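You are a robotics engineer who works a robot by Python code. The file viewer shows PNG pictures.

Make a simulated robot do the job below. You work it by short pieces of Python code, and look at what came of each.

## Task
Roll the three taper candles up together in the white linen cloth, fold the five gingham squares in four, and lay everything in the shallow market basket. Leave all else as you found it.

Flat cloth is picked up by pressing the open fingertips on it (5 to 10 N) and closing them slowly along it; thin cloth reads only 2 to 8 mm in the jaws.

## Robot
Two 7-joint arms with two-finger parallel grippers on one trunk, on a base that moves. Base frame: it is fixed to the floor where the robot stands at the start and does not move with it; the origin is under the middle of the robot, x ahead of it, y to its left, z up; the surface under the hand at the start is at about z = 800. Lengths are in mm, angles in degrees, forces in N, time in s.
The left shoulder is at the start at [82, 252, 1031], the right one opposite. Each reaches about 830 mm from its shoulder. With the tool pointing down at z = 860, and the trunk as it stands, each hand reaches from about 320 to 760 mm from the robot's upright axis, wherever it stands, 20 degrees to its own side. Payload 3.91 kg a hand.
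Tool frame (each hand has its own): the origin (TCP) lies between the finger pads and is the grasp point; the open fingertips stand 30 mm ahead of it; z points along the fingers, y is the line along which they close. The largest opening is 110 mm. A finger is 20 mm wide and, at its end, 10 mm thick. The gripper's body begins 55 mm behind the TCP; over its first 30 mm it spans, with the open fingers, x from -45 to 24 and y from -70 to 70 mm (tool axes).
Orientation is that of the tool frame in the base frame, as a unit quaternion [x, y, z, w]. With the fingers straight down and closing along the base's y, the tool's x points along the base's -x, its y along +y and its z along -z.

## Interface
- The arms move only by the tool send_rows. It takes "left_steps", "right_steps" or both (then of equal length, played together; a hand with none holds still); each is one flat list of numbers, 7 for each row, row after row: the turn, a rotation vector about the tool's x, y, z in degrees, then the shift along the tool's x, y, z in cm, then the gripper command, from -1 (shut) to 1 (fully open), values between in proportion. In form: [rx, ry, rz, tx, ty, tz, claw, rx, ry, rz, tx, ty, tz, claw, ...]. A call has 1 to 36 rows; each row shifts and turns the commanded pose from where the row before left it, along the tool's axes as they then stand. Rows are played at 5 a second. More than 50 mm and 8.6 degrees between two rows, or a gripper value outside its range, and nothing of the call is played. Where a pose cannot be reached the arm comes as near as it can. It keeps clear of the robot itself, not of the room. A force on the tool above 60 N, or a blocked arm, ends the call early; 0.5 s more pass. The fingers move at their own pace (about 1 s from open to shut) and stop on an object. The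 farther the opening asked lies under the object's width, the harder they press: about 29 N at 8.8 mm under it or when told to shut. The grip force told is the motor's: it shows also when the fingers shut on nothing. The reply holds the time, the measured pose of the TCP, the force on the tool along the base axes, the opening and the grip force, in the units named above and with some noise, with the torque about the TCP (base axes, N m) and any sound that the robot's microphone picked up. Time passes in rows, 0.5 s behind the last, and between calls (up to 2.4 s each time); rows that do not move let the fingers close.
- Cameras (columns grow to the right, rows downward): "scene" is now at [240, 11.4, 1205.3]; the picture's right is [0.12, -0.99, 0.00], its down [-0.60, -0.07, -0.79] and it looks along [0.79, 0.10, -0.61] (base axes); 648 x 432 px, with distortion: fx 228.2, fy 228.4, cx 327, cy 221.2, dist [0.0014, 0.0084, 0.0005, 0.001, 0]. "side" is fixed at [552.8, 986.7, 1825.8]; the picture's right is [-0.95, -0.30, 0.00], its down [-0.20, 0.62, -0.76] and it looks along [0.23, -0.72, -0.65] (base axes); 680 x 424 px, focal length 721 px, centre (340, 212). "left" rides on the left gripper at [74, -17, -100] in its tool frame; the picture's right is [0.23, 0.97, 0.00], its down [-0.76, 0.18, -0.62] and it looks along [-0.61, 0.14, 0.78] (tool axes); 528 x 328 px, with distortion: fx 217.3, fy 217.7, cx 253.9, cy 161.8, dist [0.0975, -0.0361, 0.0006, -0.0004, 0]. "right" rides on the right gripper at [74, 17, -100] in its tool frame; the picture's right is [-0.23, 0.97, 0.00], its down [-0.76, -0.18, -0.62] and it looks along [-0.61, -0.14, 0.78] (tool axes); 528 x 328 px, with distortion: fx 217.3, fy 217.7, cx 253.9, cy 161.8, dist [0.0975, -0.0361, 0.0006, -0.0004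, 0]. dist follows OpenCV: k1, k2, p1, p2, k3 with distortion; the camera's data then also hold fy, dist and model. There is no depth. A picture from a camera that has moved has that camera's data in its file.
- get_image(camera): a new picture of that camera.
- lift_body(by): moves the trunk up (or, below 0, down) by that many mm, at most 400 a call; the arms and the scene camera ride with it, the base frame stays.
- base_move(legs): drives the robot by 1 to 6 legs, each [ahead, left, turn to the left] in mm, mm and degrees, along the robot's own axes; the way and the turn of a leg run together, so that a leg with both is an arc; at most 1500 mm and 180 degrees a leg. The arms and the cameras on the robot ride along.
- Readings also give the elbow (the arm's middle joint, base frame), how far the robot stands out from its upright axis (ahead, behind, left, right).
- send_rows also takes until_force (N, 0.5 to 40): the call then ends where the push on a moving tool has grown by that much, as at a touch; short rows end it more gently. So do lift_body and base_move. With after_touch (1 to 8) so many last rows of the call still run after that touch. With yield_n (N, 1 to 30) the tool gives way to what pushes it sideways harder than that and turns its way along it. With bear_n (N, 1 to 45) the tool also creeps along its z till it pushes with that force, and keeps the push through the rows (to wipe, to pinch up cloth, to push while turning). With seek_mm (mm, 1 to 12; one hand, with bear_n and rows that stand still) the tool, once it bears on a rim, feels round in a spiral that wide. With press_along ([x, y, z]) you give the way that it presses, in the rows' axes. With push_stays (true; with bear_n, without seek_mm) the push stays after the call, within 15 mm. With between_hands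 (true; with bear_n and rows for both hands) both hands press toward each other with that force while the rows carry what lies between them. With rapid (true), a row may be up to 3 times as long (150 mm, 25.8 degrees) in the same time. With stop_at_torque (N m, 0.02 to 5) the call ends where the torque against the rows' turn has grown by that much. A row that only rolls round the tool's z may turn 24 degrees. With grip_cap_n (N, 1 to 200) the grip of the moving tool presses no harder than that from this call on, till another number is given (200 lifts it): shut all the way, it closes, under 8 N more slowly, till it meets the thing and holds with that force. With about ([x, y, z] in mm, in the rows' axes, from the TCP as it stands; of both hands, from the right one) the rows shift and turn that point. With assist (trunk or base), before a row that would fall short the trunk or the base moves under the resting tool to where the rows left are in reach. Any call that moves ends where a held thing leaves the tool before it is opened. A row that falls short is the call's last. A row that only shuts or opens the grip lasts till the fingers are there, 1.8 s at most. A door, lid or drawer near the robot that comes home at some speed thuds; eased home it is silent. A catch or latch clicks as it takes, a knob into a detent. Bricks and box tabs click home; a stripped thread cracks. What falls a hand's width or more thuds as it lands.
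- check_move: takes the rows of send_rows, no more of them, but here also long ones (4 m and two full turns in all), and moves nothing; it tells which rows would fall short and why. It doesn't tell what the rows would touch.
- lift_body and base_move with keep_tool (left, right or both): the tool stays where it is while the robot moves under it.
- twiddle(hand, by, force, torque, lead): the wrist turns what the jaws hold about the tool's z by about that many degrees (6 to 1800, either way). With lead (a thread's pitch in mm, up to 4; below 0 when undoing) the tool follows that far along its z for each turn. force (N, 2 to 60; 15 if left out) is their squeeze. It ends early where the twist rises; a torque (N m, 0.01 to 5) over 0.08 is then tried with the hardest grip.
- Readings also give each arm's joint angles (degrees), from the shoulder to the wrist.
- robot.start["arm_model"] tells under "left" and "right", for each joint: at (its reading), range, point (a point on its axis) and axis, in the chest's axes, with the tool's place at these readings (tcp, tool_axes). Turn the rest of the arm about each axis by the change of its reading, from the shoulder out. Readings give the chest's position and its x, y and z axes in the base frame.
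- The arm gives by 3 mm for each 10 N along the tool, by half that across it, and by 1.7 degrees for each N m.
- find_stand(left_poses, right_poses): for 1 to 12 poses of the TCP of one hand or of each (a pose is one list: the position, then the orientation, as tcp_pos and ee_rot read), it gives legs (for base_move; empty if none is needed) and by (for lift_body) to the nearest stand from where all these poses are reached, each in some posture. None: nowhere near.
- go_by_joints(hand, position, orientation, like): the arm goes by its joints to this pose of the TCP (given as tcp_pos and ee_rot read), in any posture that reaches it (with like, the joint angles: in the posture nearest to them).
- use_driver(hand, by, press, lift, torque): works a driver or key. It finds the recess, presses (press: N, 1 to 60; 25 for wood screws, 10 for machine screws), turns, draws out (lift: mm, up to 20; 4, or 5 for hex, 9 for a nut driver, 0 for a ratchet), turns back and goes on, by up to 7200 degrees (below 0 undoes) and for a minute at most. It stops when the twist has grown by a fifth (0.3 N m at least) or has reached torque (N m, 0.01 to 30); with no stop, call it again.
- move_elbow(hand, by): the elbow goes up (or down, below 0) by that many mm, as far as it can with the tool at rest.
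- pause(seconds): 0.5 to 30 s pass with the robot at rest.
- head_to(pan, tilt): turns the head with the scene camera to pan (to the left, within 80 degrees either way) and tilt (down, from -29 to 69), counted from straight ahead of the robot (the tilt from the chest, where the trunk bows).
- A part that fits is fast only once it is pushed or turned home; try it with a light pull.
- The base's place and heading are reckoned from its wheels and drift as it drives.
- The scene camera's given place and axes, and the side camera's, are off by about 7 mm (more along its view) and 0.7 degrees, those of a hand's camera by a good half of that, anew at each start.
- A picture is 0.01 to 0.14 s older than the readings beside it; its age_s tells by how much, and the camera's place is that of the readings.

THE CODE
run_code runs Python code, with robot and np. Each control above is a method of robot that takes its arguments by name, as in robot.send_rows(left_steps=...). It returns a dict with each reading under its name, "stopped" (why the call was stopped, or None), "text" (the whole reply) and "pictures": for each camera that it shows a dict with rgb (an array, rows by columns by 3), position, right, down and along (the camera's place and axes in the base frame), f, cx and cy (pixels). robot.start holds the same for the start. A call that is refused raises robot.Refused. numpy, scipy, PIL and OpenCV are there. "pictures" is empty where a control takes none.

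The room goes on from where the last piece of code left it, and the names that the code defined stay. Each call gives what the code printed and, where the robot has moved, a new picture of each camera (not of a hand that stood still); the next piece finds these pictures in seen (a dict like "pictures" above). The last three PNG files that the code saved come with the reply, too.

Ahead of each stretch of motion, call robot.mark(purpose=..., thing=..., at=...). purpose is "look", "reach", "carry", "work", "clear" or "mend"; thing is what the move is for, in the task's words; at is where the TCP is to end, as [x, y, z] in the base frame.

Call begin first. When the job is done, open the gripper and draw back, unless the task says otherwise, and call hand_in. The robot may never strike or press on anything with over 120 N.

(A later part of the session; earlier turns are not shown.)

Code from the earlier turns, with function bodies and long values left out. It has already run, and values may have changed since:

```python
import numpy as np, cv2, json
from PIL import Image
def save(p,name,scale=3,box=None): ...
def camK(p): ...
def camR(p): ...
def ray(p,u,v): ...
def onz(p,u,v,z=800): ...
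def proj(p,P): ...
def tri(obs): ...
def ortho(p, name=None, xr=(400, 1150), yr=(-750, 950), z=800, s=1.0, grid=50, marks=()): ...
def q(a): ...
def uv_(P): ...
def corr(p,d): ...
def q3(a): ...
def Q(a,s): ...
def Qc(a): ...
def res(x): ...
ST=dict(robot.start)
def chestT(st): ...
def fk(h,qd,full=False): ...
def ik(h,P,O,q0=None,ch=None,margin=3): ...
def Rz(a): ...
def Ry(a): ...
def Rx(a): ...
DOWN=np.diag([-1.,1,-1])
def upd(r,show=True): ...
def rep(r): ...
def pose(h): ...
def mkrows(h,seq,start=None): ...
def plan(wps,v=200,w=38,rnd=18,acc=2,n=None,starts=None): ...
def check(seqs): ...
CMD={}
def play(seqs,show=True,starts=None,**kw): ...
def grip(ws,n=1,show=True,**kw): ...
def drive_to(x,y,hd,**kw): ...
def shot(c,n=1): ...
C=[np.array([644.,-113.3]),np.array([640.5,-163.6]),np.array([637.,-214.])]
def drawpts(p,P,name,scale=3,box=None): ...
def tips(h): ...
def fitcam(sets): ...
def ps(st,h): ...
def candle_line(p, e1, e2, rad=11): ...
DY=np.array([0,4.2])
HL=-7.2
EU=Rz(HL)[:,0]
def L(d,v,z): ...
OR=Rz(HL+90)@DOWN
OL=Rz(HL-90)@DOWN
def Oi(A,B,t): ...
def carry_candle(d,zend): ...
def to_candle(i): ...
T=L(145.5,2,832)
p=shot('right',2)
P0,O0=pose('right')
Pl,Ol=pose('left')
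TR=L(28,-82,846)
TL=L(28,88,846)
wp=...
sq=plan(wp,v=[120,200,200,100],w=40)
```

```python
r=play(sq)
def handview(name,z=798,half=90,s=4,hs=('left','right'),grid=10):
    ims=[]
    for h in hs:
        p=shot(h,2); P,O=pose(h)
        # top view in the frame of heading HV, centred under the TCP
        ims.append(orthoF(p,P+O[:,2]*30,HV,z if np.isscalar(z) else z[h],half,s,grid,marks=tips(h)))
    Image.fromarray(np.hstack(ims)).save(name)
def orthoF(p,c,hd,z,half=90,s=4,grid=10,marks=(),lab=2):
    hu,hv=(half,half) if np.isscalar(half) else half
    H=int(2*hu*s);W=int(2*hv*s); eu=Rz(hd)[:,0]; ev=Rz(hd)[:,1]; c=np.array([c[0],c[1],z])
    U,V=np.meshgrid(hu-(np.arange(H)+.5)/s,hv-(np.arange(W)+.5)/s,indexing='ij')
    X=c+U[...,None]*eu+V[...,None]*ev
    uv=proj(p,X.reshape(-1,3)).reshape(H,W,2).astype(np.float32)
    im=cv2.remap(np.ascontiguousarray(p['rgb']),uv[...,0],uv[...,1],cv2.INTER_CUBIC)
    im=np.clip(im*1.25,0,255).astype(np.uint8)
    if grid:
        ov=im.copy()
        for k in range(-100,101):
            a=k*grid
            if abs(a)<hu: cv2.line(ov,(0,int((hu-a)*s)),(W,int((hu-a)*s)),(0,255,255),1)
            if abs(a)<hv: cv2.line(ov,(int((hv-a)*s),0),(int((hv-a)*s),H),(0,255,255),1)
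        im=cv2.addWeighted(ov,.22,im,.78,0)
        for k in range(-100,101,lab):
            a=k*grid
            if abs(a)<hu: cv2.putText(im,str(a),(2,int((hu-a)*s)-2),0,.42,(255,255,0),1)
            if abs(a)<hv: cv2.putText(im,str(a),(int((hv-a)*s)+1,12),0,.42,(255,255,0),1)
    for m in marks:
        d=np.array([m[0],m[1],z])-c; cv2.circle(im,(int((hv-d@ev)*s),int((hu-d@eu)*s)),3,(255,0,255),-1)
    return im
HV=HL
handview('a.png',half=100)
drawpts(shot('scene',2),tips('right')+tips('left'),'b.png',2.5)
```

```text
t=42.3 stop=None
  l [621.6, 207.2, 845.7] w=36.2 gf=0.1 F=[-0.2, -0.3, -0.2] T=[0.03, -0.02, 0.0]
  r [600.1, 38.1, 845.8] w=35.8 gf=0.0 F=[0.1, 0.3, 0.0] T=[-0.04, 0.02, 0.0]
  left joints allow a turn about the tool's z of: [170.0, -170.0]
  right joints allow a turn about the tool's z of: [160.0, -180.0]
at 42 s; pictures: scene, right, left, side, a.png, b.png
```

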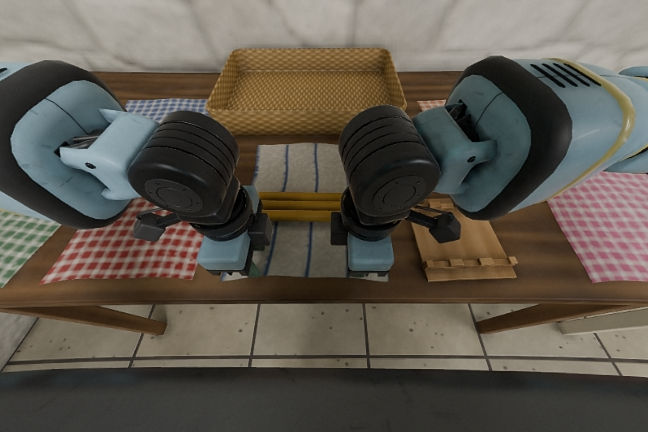

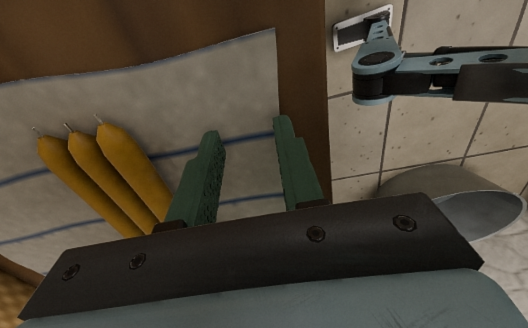

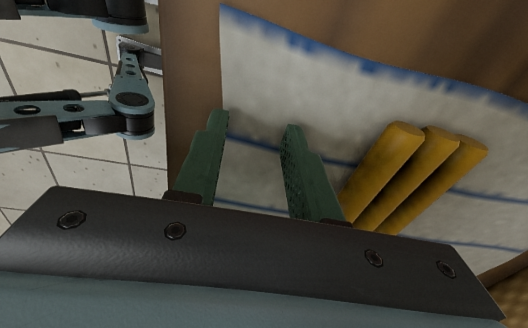

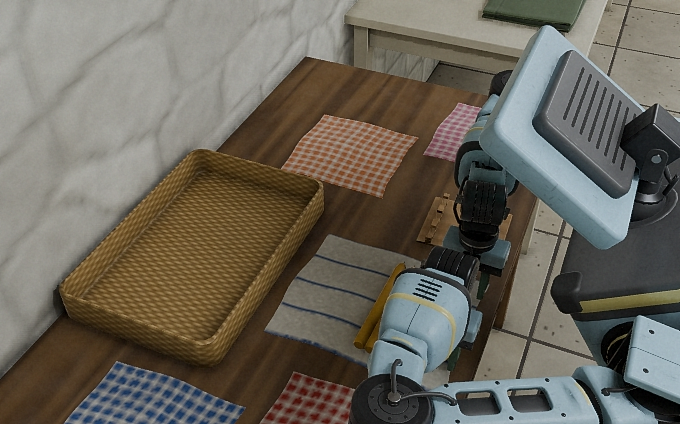

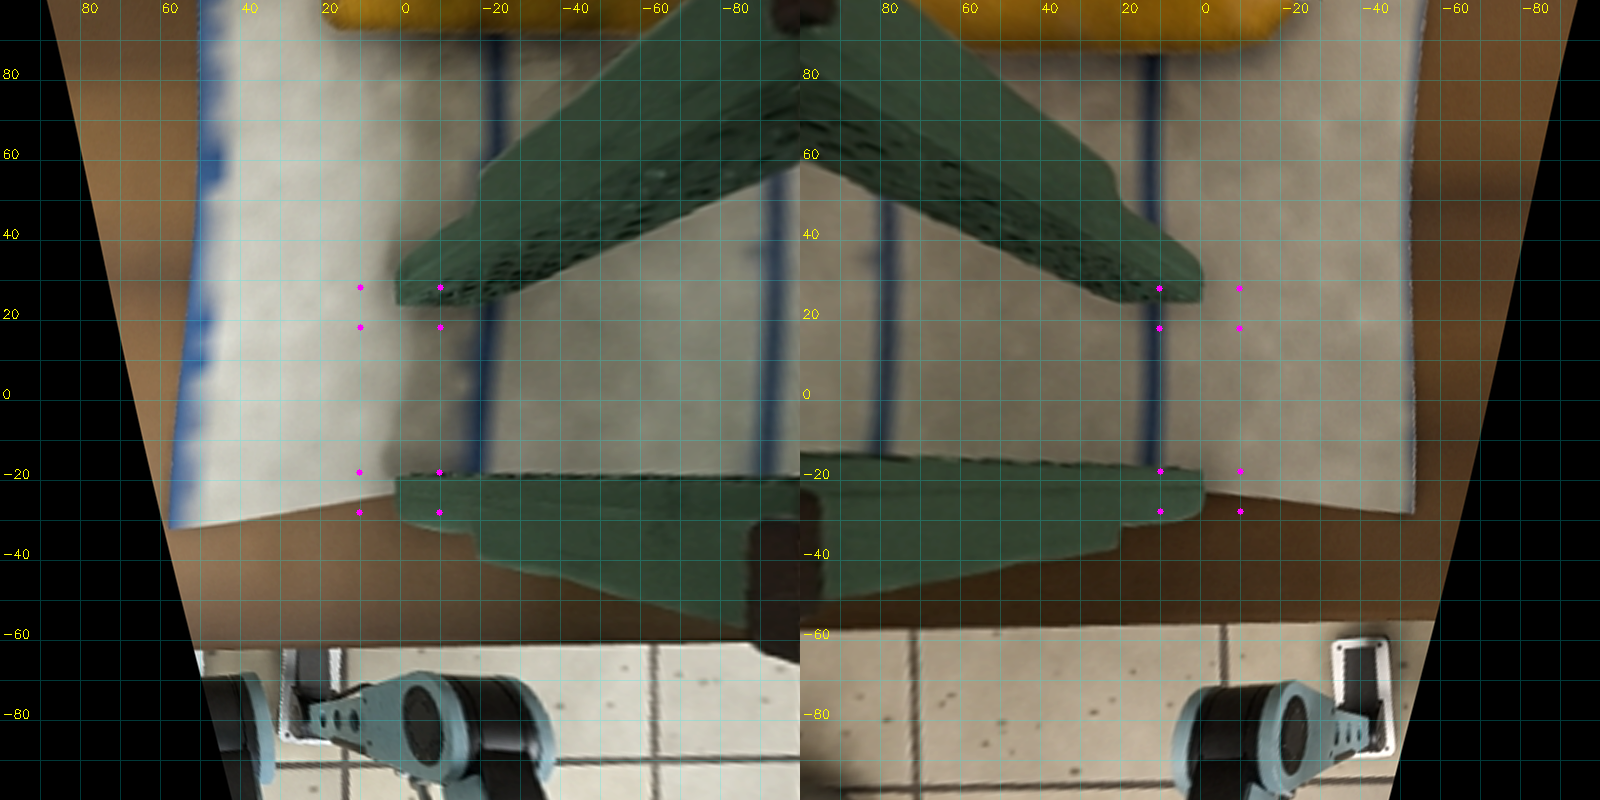

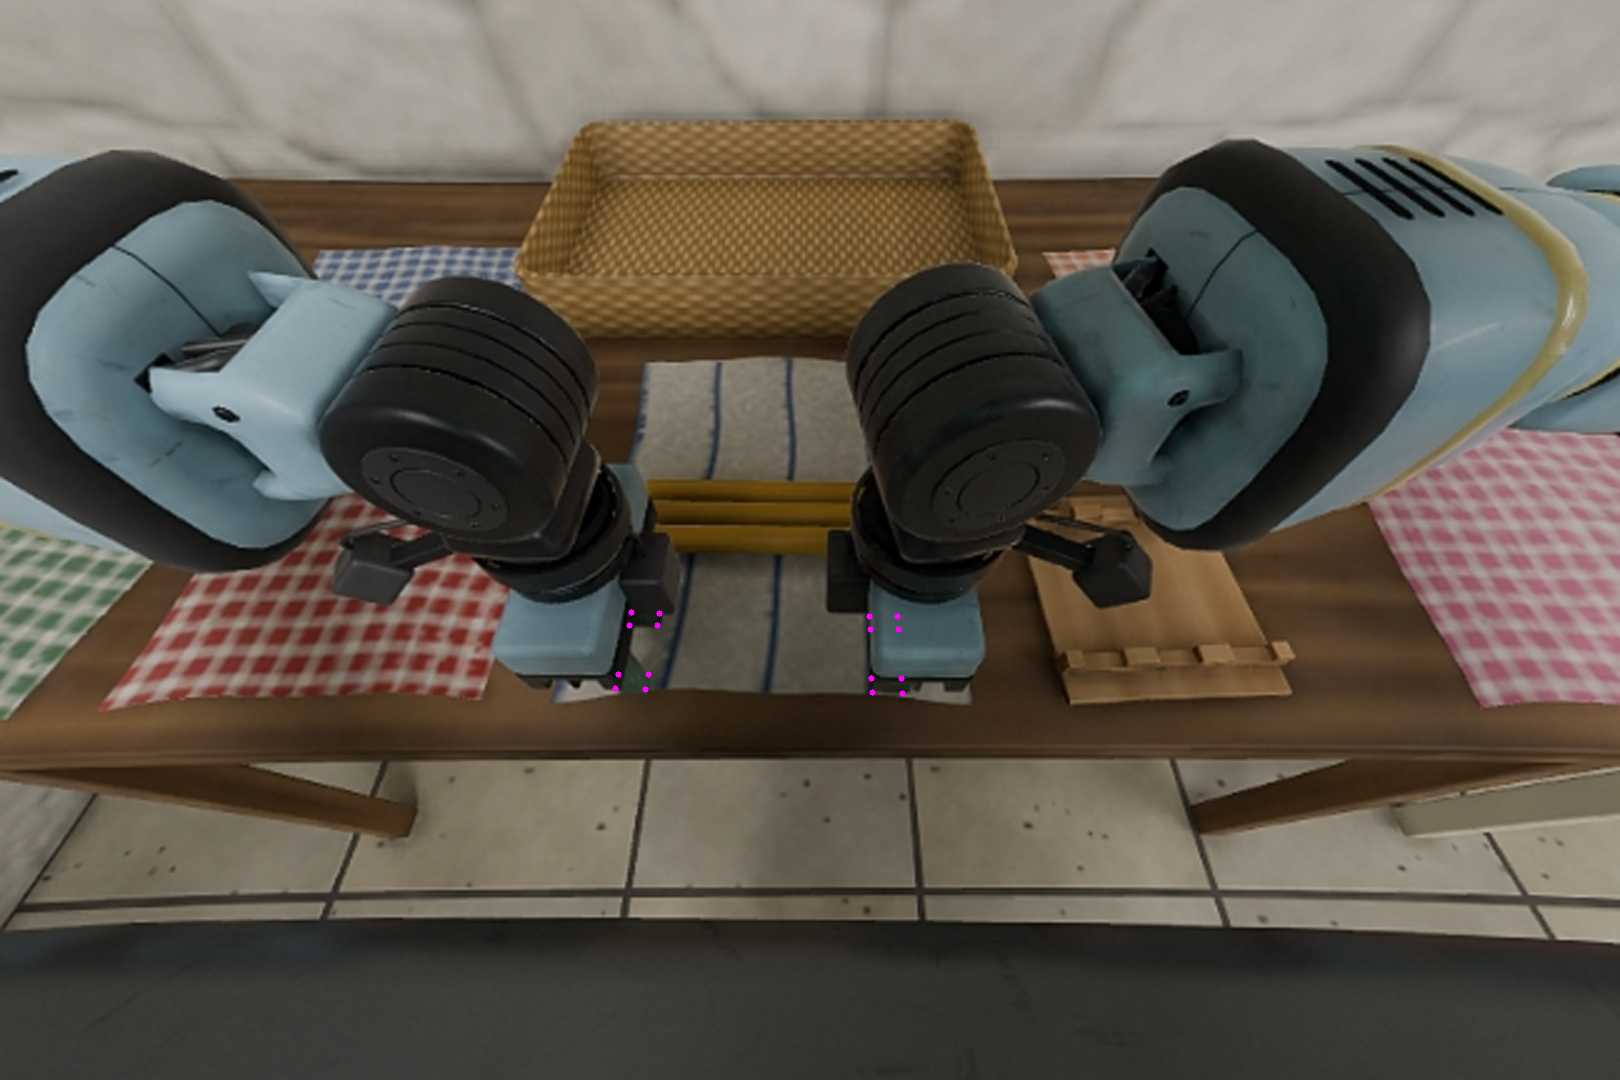

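```python
def pinch(tg,w0,shift=None,F=7,npress=5,step=4.):
    """tg: {hand:(P,O)} pose a few mm above the cloth; shift: {hand: vector moved while closing}"""
    n=int(round(w0/step)); seqs={}
    for h,(P,O) in tg.items():
        s=(shift or {}).get(h,np.zeros(3))
        seqs[h]=[(P,O,w0)]*npress+[(P+s*(i+1)/n,O,w0*(1-(i+1)/n)) for i in range(n)]+[(P+s,O,0)]*2
    return play(seqs,starts=tg,bear_n=F,grip_cap_n=200)
robot.mark(purpose='reach',thing='near edge of the white linen cloth',at=list(L(32,-82,829)))
r=play(plan({'right':[(L(32,-82,832),OR,36)],'left':[(L(31.5,88,835),OL,36)]},v=50))
r=pinch({h:CMD[h] for h in('left','right')},36,shift={'left':EU*16,'right':EU*16})
def hands(name='a.png',s=1.6,hs=('left','right')):
    Image.fromarray(np.hstack([cv2.resize(np.clip(shot(h,2)['rgb']*1.2,0,255).astype(np.uint8),None,fx=s,fy=s,interpolation=cv2.INTER_CUBIC) for h in hs])).save(name)
hands()
```

```text
t=43.4 stop=None
  l [624.8, 207.1, 834.7] w=36.2 gf=0.0 F=[0.0, 0.0, 0.2] T=[0.01, 0.0, 0.0]
  r [603.9, 38.7, 831.8] w=35.8 gf=0.0 F=[-0.2, 0.5, 0.1] T=[-0.06, -0.02, 0.0]
  left joints allow a turn about the tool's z of: [170.0, -170.0]
  right joints allow a turn about the tool's z of: [160.0, -180.0]
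t=46.8 stop=None
  l [639.7, 205.2, 834.5] w=2.2 gf=4.2 F=[-2.1, -2.1, 7.0] T=[0.06, 0.03, 0.0]
  r [618.6, 37.5, 827.6] w=2.2 gf=5.3 F=[-1.6, 1.9, 6.6] T=[-0.02, 0.04, -0.01]
  left_mean force: [-2.07, -1.13, 6.95]
  right_mean force: [-1.59, 1.54, 6.63]
  left joints allow a turn about the tool's z of: [170.0, -170.0]
  right joints allow a turn about the tool's z of: [160.0, -180.0]
at 47 s; pictures: scene, right, left, side, a.png
```

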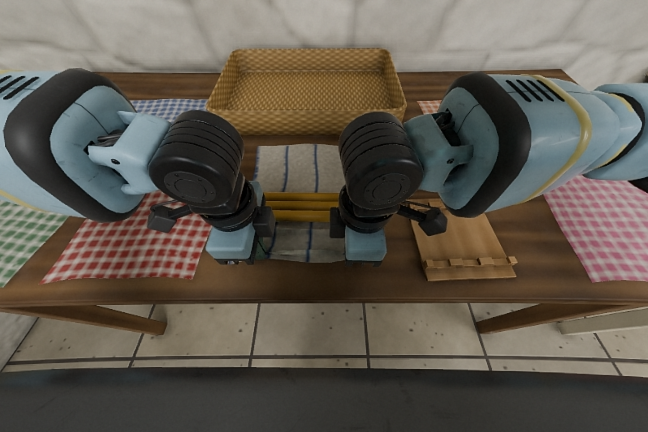

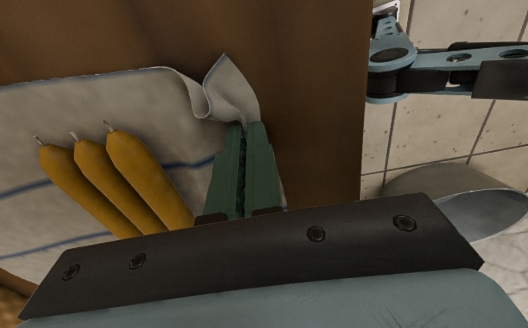

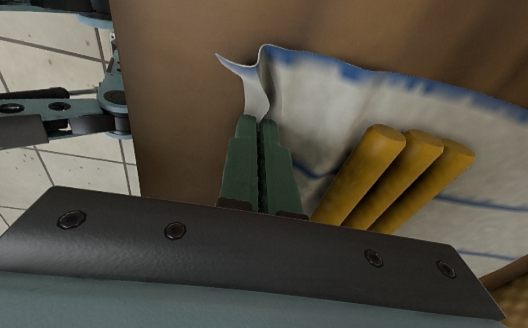

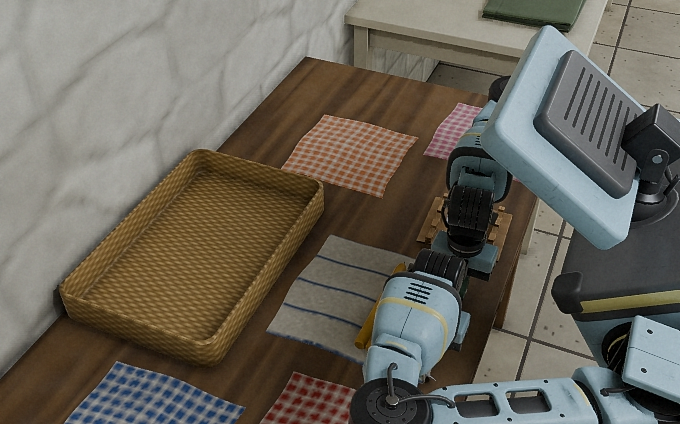

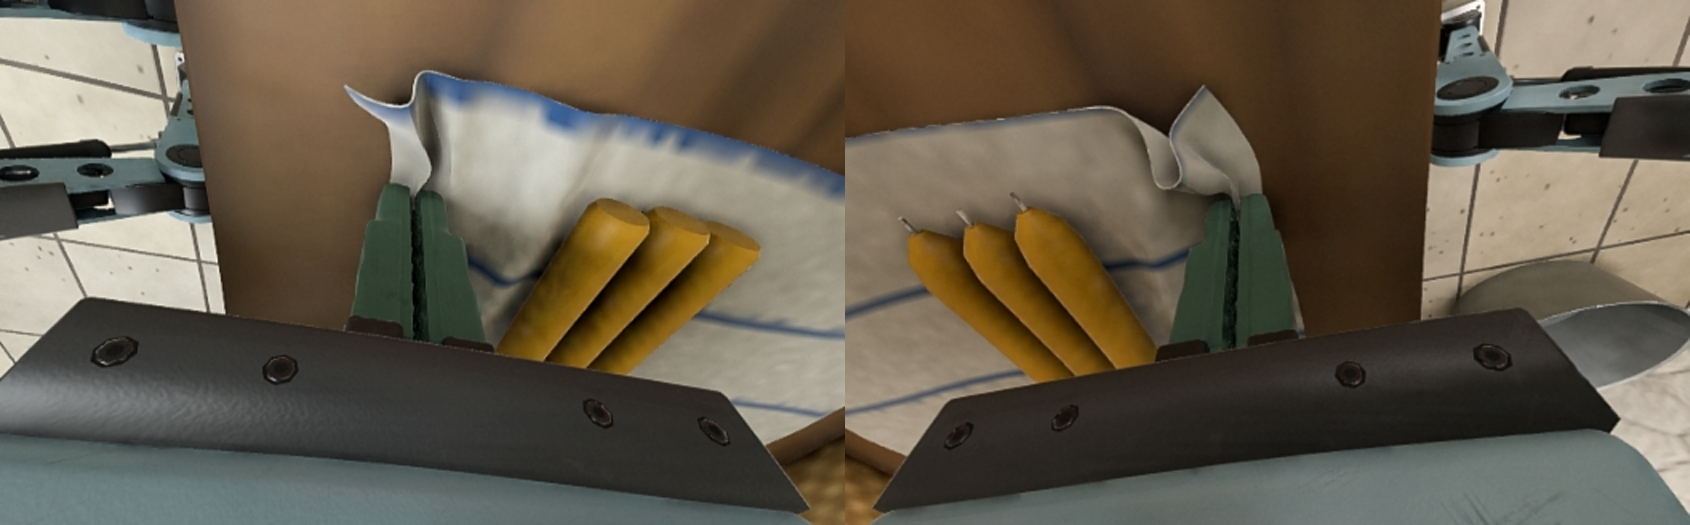

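```python
ZC={'left':804.5,'right':797.8}
def OT(h,tilt,hd=None,lat=0):
    return Rz(HL if hd is None else hd)@Ry(-tilt)@Rx(lat)@Rz(-90 if h=='left' else 90)@DOWN
def tipP(h,d,v,z,tilt,w):
    O=OT(h,tilt); return (L(d,v,ZC[h]+z)-O[:,2]*30,O,w)
VV={'left':87,'right':-81}
robot.mark(purpose='work',thing='white linen cloth',at=list(tipP('right',140,-81,62,-12,0)[0]))
pts=[(49,8,0),(60,28,0),(82,52,-3),(110,64,-8),(140,62,-14)]
sq=plan({h:[tipP(h,d,VV[h],z,t,0) for d,z,t in pts] for h in VV},v=[40,70,80,80,70]); print(len(sq['left']),check(sq))
r=play(sq); hands()
```

```text
11 every row is in reach
t=49.4 stop=None
  l [739.4, 191.6, 893.5] w=2.2 gf=3.6 F=[-0.4, -0.5, -0.3] T=[0.05, -0.04, -0.03]
  r [719.3, 24.6, 885.5] w=2.2 gf=4.5 F=[-0.1, 0.4, -0.1] T=[-0.04, -0.02, 0.01]
  left joints allow a turn about the tool's z of: [150.0, -220.0]
  right joints allow a turn about the tool's z of: [220.0, -150.0]
at 49 s; pictures: scene, right, left, side, a.png
```

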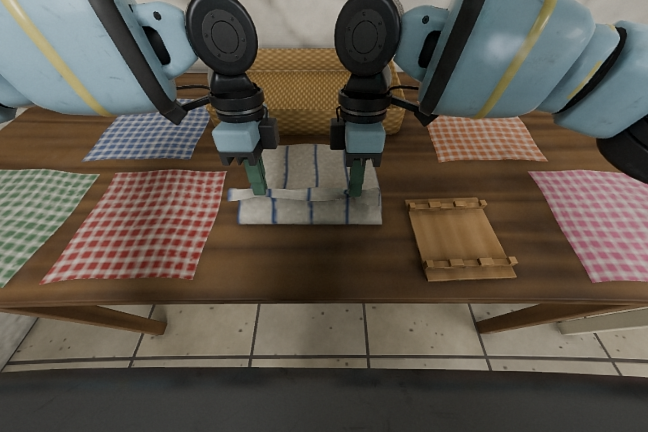

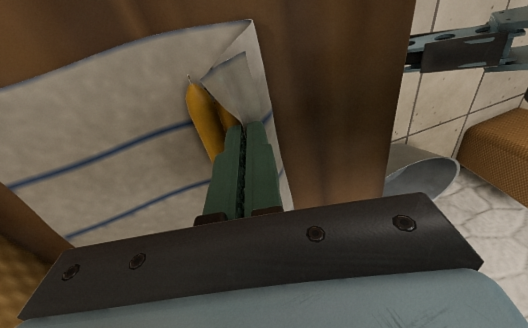

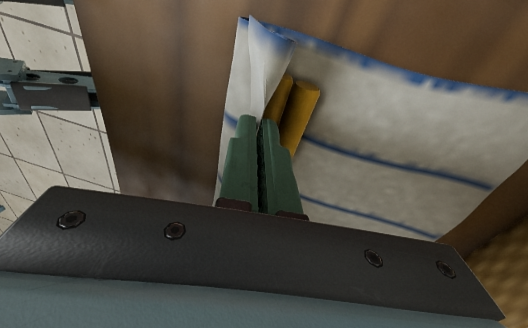

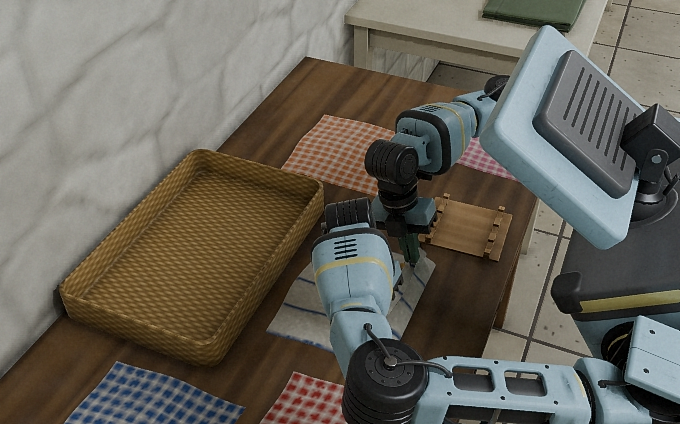

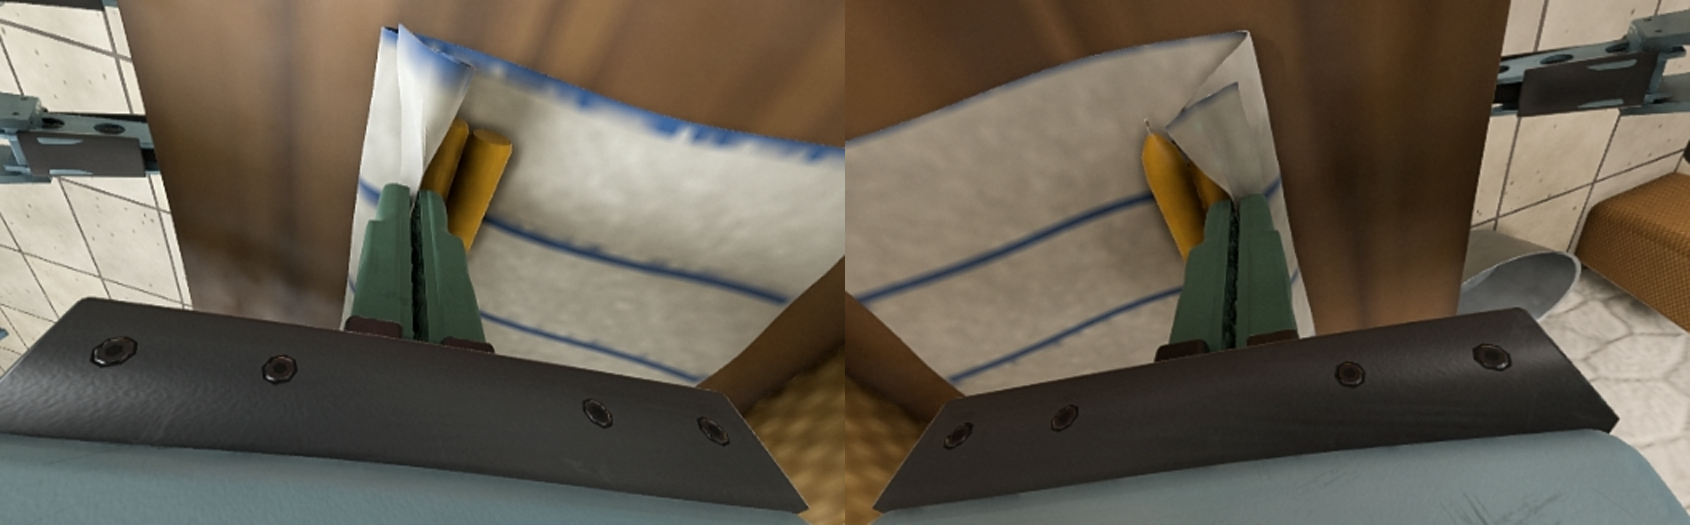

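```python
robot.mark(purpose='work',thing='white linen cloth',at=list(tipP('right',204,-81,18,-28,0)[0]))
pts=[(168,50,-20),(188,35,-25),(204,18,-28)]
sq=plan({h:[tipP(h,d,VV[h],z,t,0) for d,z,t in pts] for h in VV},v=[50,40,35]); print(len(sq['left']),check(sq))
r=play(sq); hands()
save(shot('scene',2),'b.png',5,(200,110,430,260))
```

```text
12 every row is in reach
t=52.2 stop=None
  l [810.0, 183.3, 848.7] w=2.2 gf=4.0 F=[-0.3, -0.3, 0.1] T=[0.01, -0.03, -0.01]
  r [789.1, 16.9, 842.4] w=2.2 gf=5.5 F=[0.1, 0.7, 0.2] T=[-0.06, 0.01, 0.04]
  left joints allow a turn about the tool's z of: [130.0, -230.0]
  right joints allow a turn about the tool's z of: [220.0, -130.0]
at 52 s; pictures: scene, right, left, side, a.png, b.png
```

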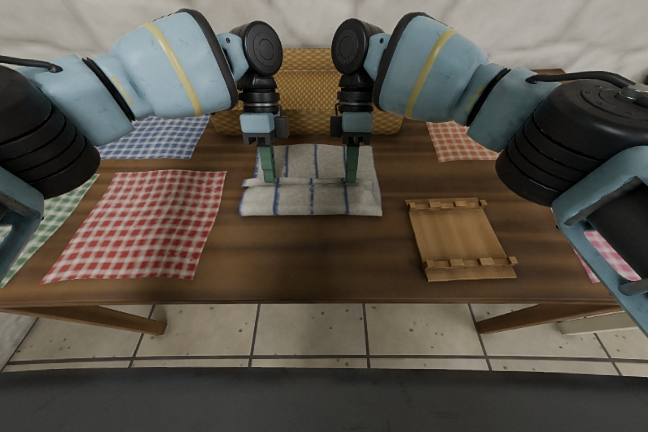

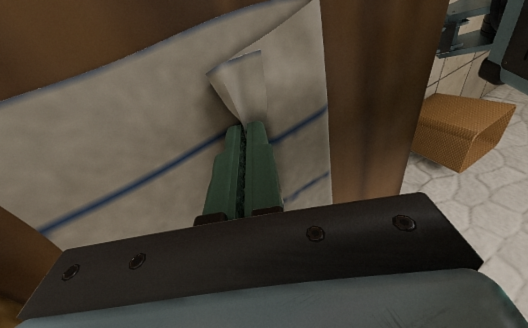

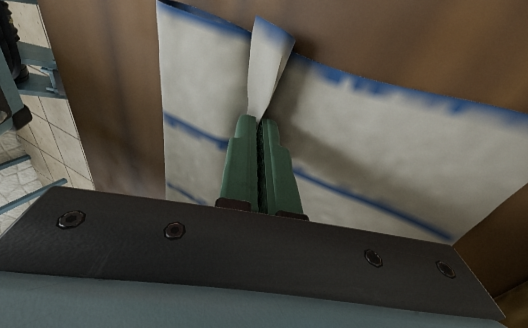

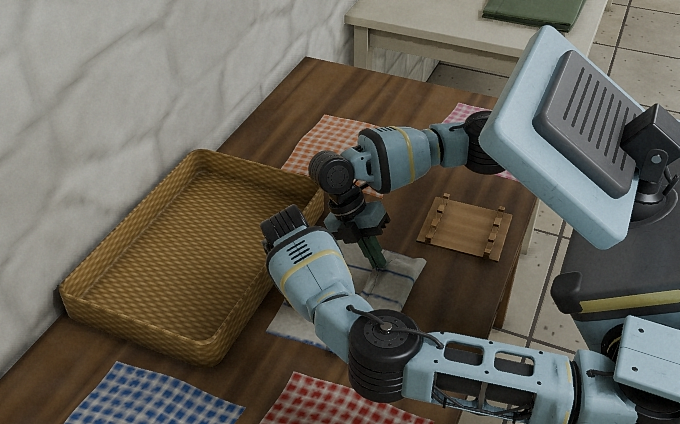

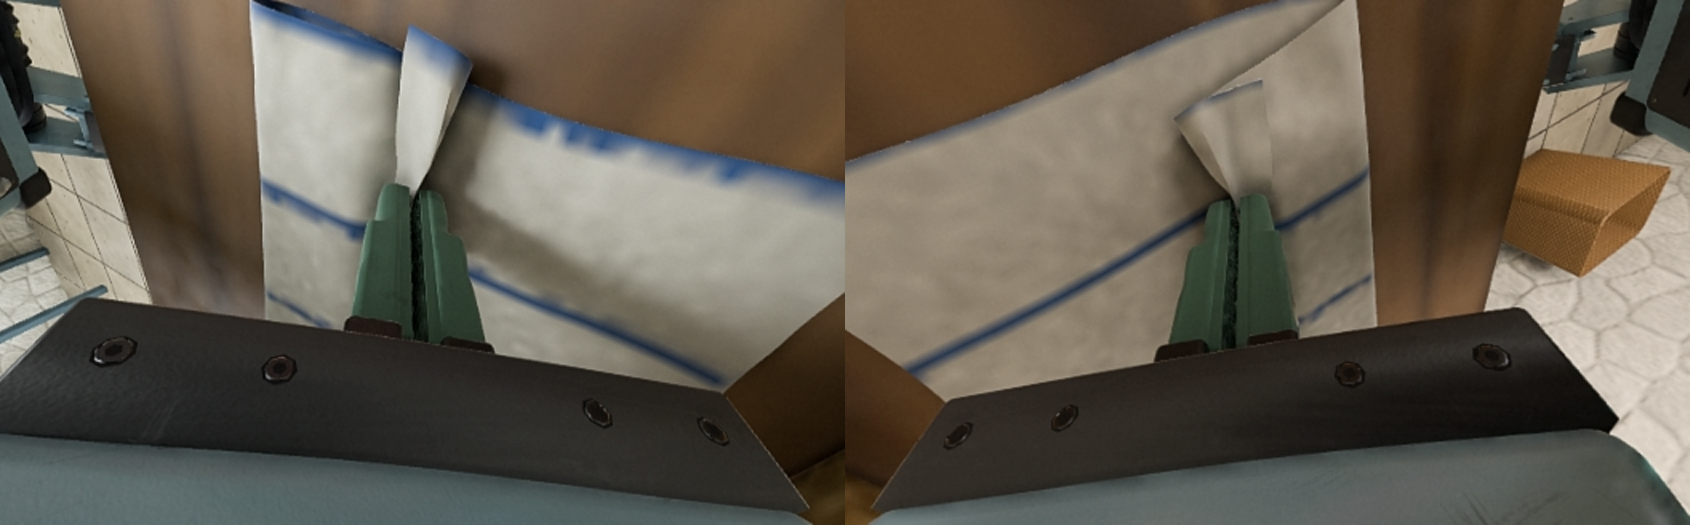

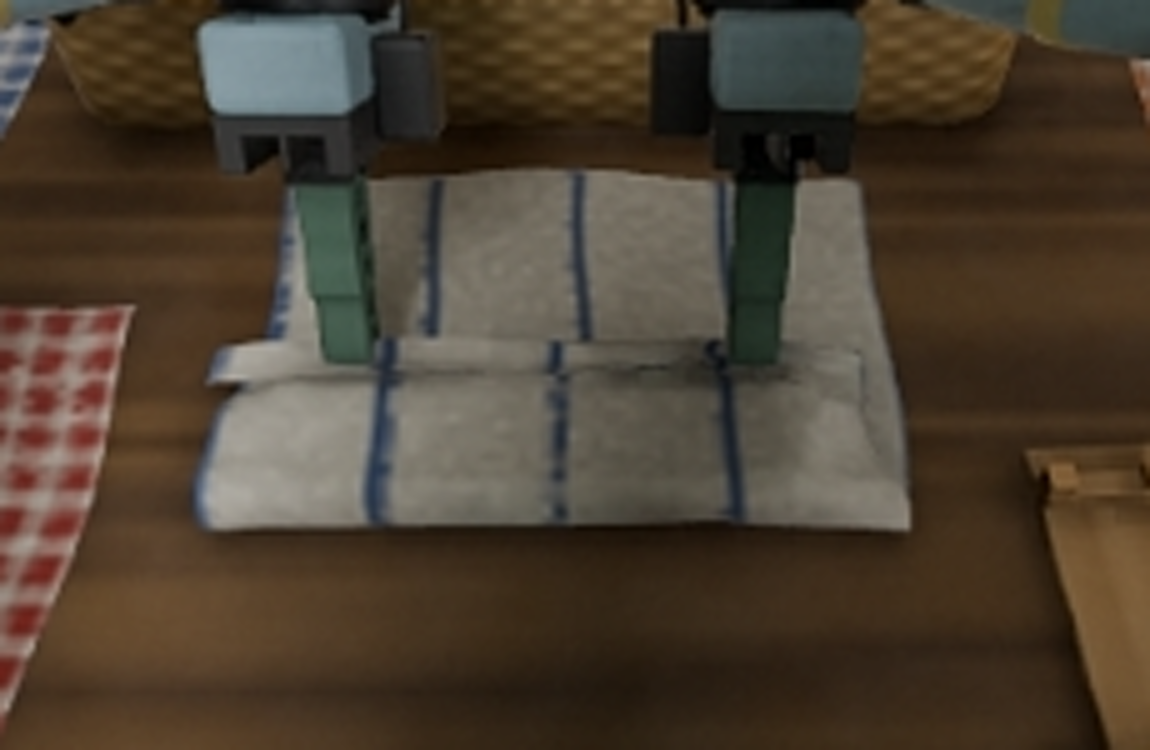

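```python
def linview(name='a.png',z=813,c=170,hu=150,cam='scene',s=3):
    p=shot(cam,3); im=orthoF(p,L(c,0,0),HL,z,(hu,190),s,20,lab=1); Image.fromarray(im).save(name); return p
p=linview(z=813)
sdp=linview('b.png',z=813,cam='side')
save(sdp,'c.png',6,(250,200,450,350))
```

```text
at 52 s; pictures: a.png, b.png, c.png
```

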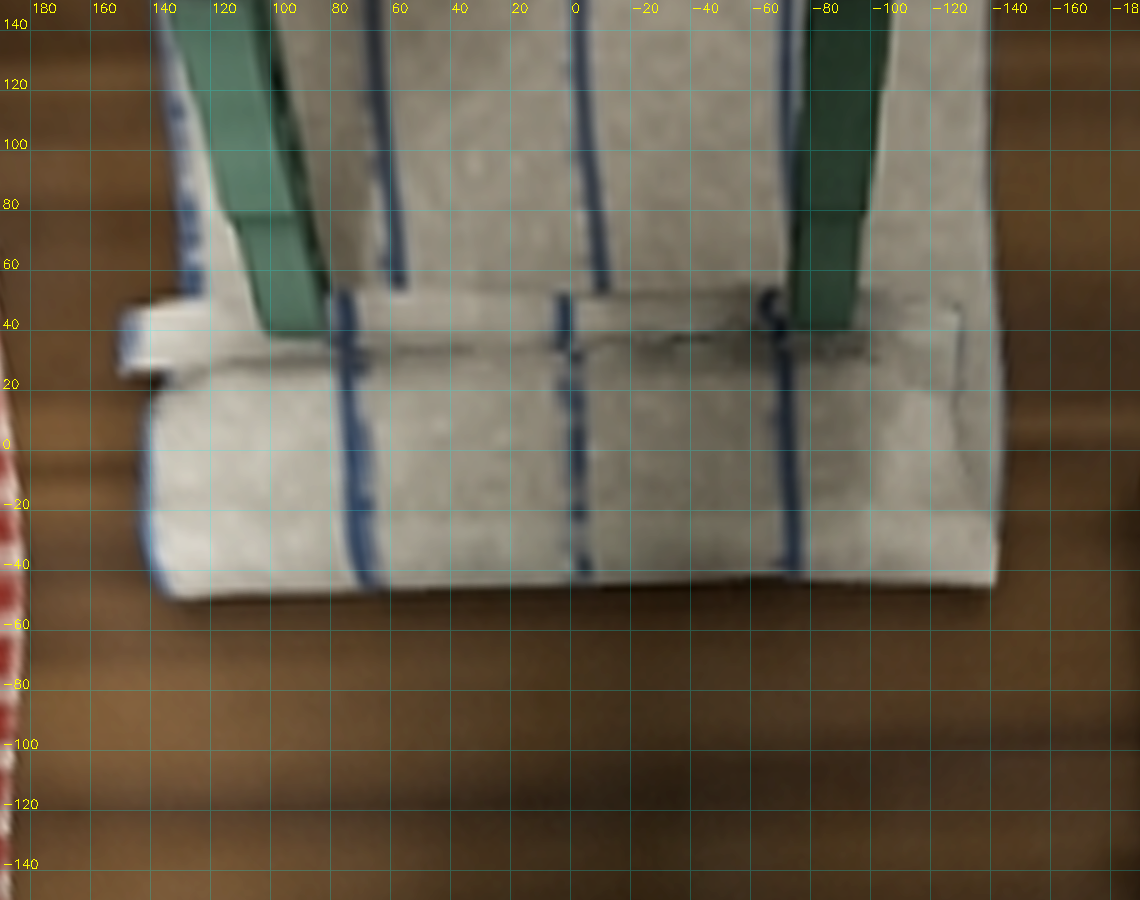

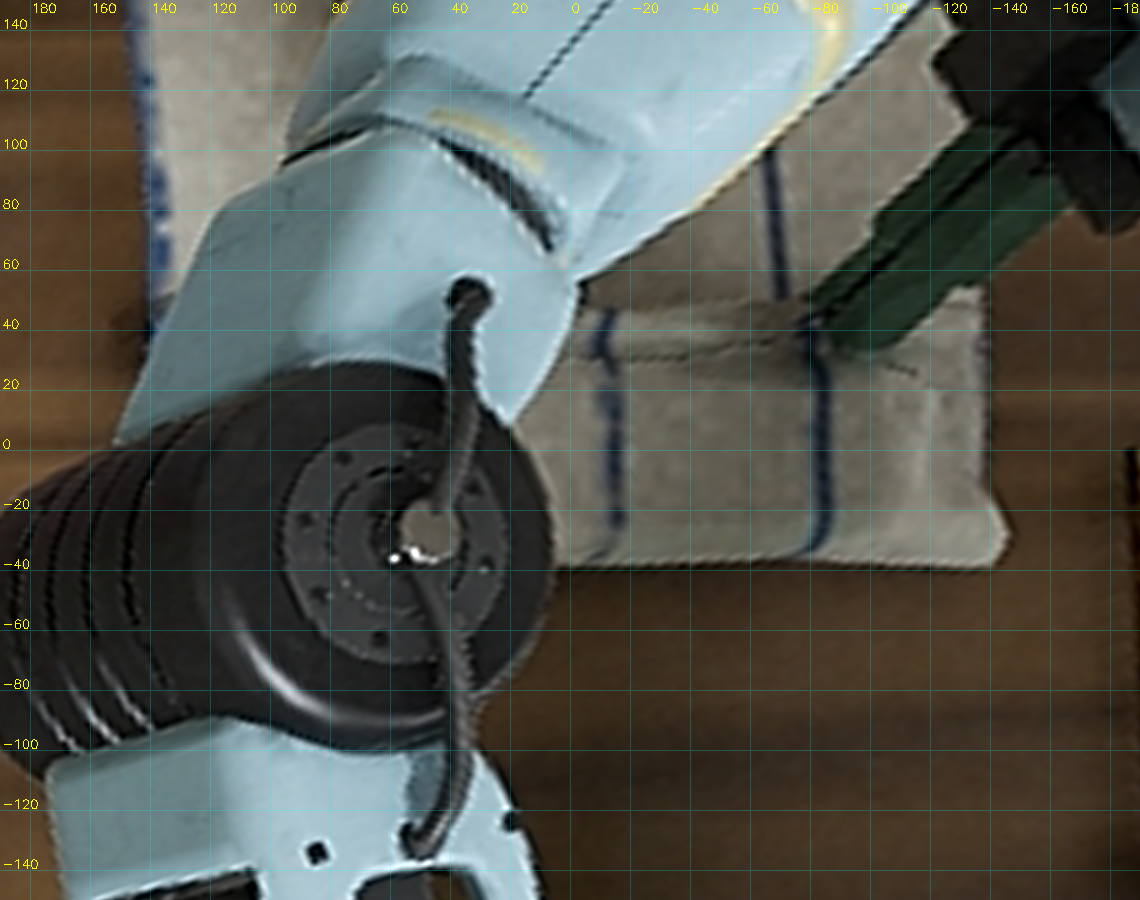

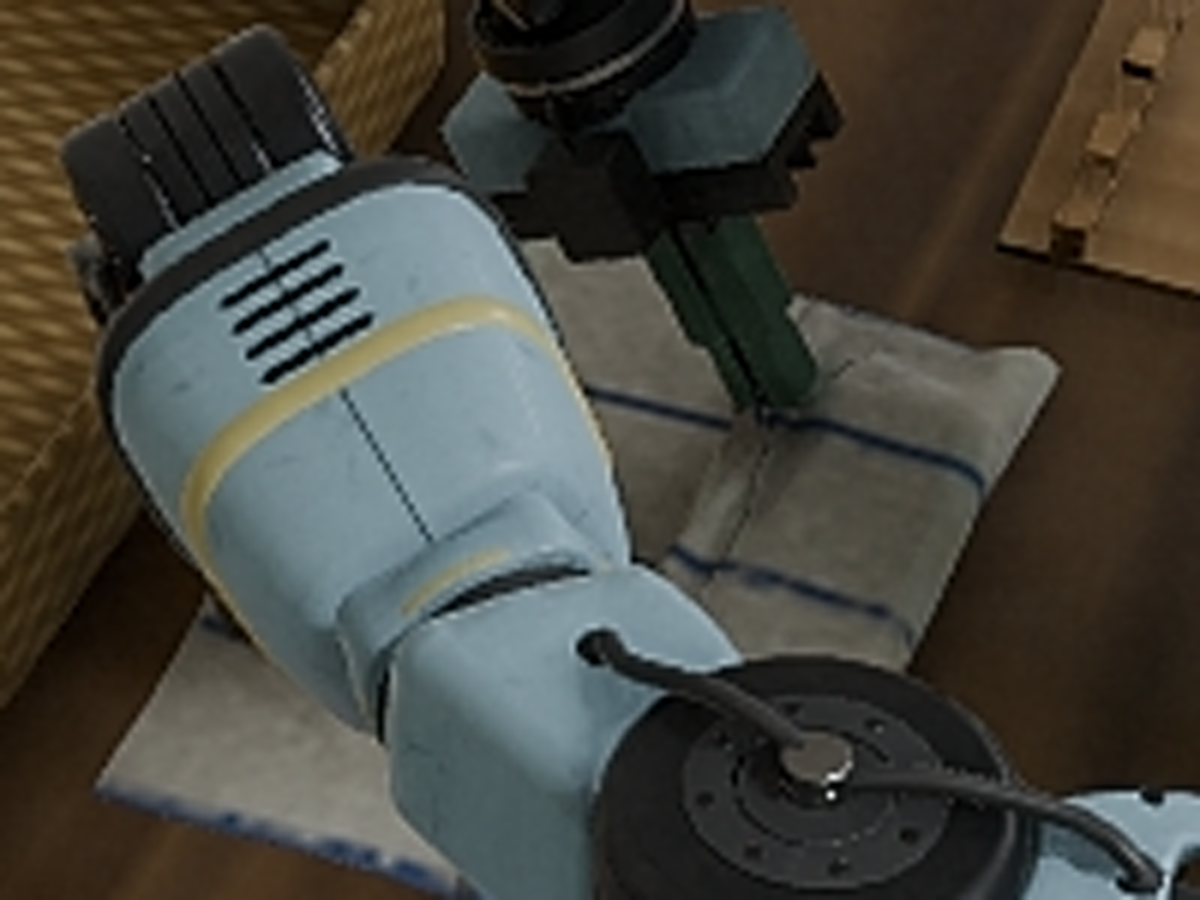

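```python
r=play(plan({h:[tipP(h,208,VV[h],10,-28,0)] for h in VV},v=30),show=False)
robot.mark(purpose='clear',thing='white linen cloth',at=list(tipP('right',205,-81,52,-20,0)[0]))
sq={h:[tipP(h,210,VV[h],10,-28,14),tipP(h,214,VV[h],11,-28,22),tipP(h,217,VV[h],16,-28,26),tipP(h,220,VV[h],28,-27,30),tipP(h,218,VV[h],42,-24,36),tipP(h,208,VV[h],52,-20,44)] for h in VV}
r=play(sq); hands()
p=linview('b.png',z=813); save(p,'c.png',5,(200,110,430,260))
```

```text
t=54.8 stop=None
  l [810.0, 183.0, 885.4] w=44.2 gf=0.1 F=[0.2, -0.2, 0.0] T=[0.04, 0.02, -0.03]
  r [789.0, 16.0, 877.2] w=44.3 gf=0.0 F=[0.5, 0.2, 0.0] T=[-0.04, 0.06, 0.02]
  left joints allow a turn about the tool's z of: [130.0, -230.0]
  right joints allow a turn about the tool's z of: [230.0, -130.0]
at 55 s; pictures: scene, right, left, side, a.png, b.png, c.png
```

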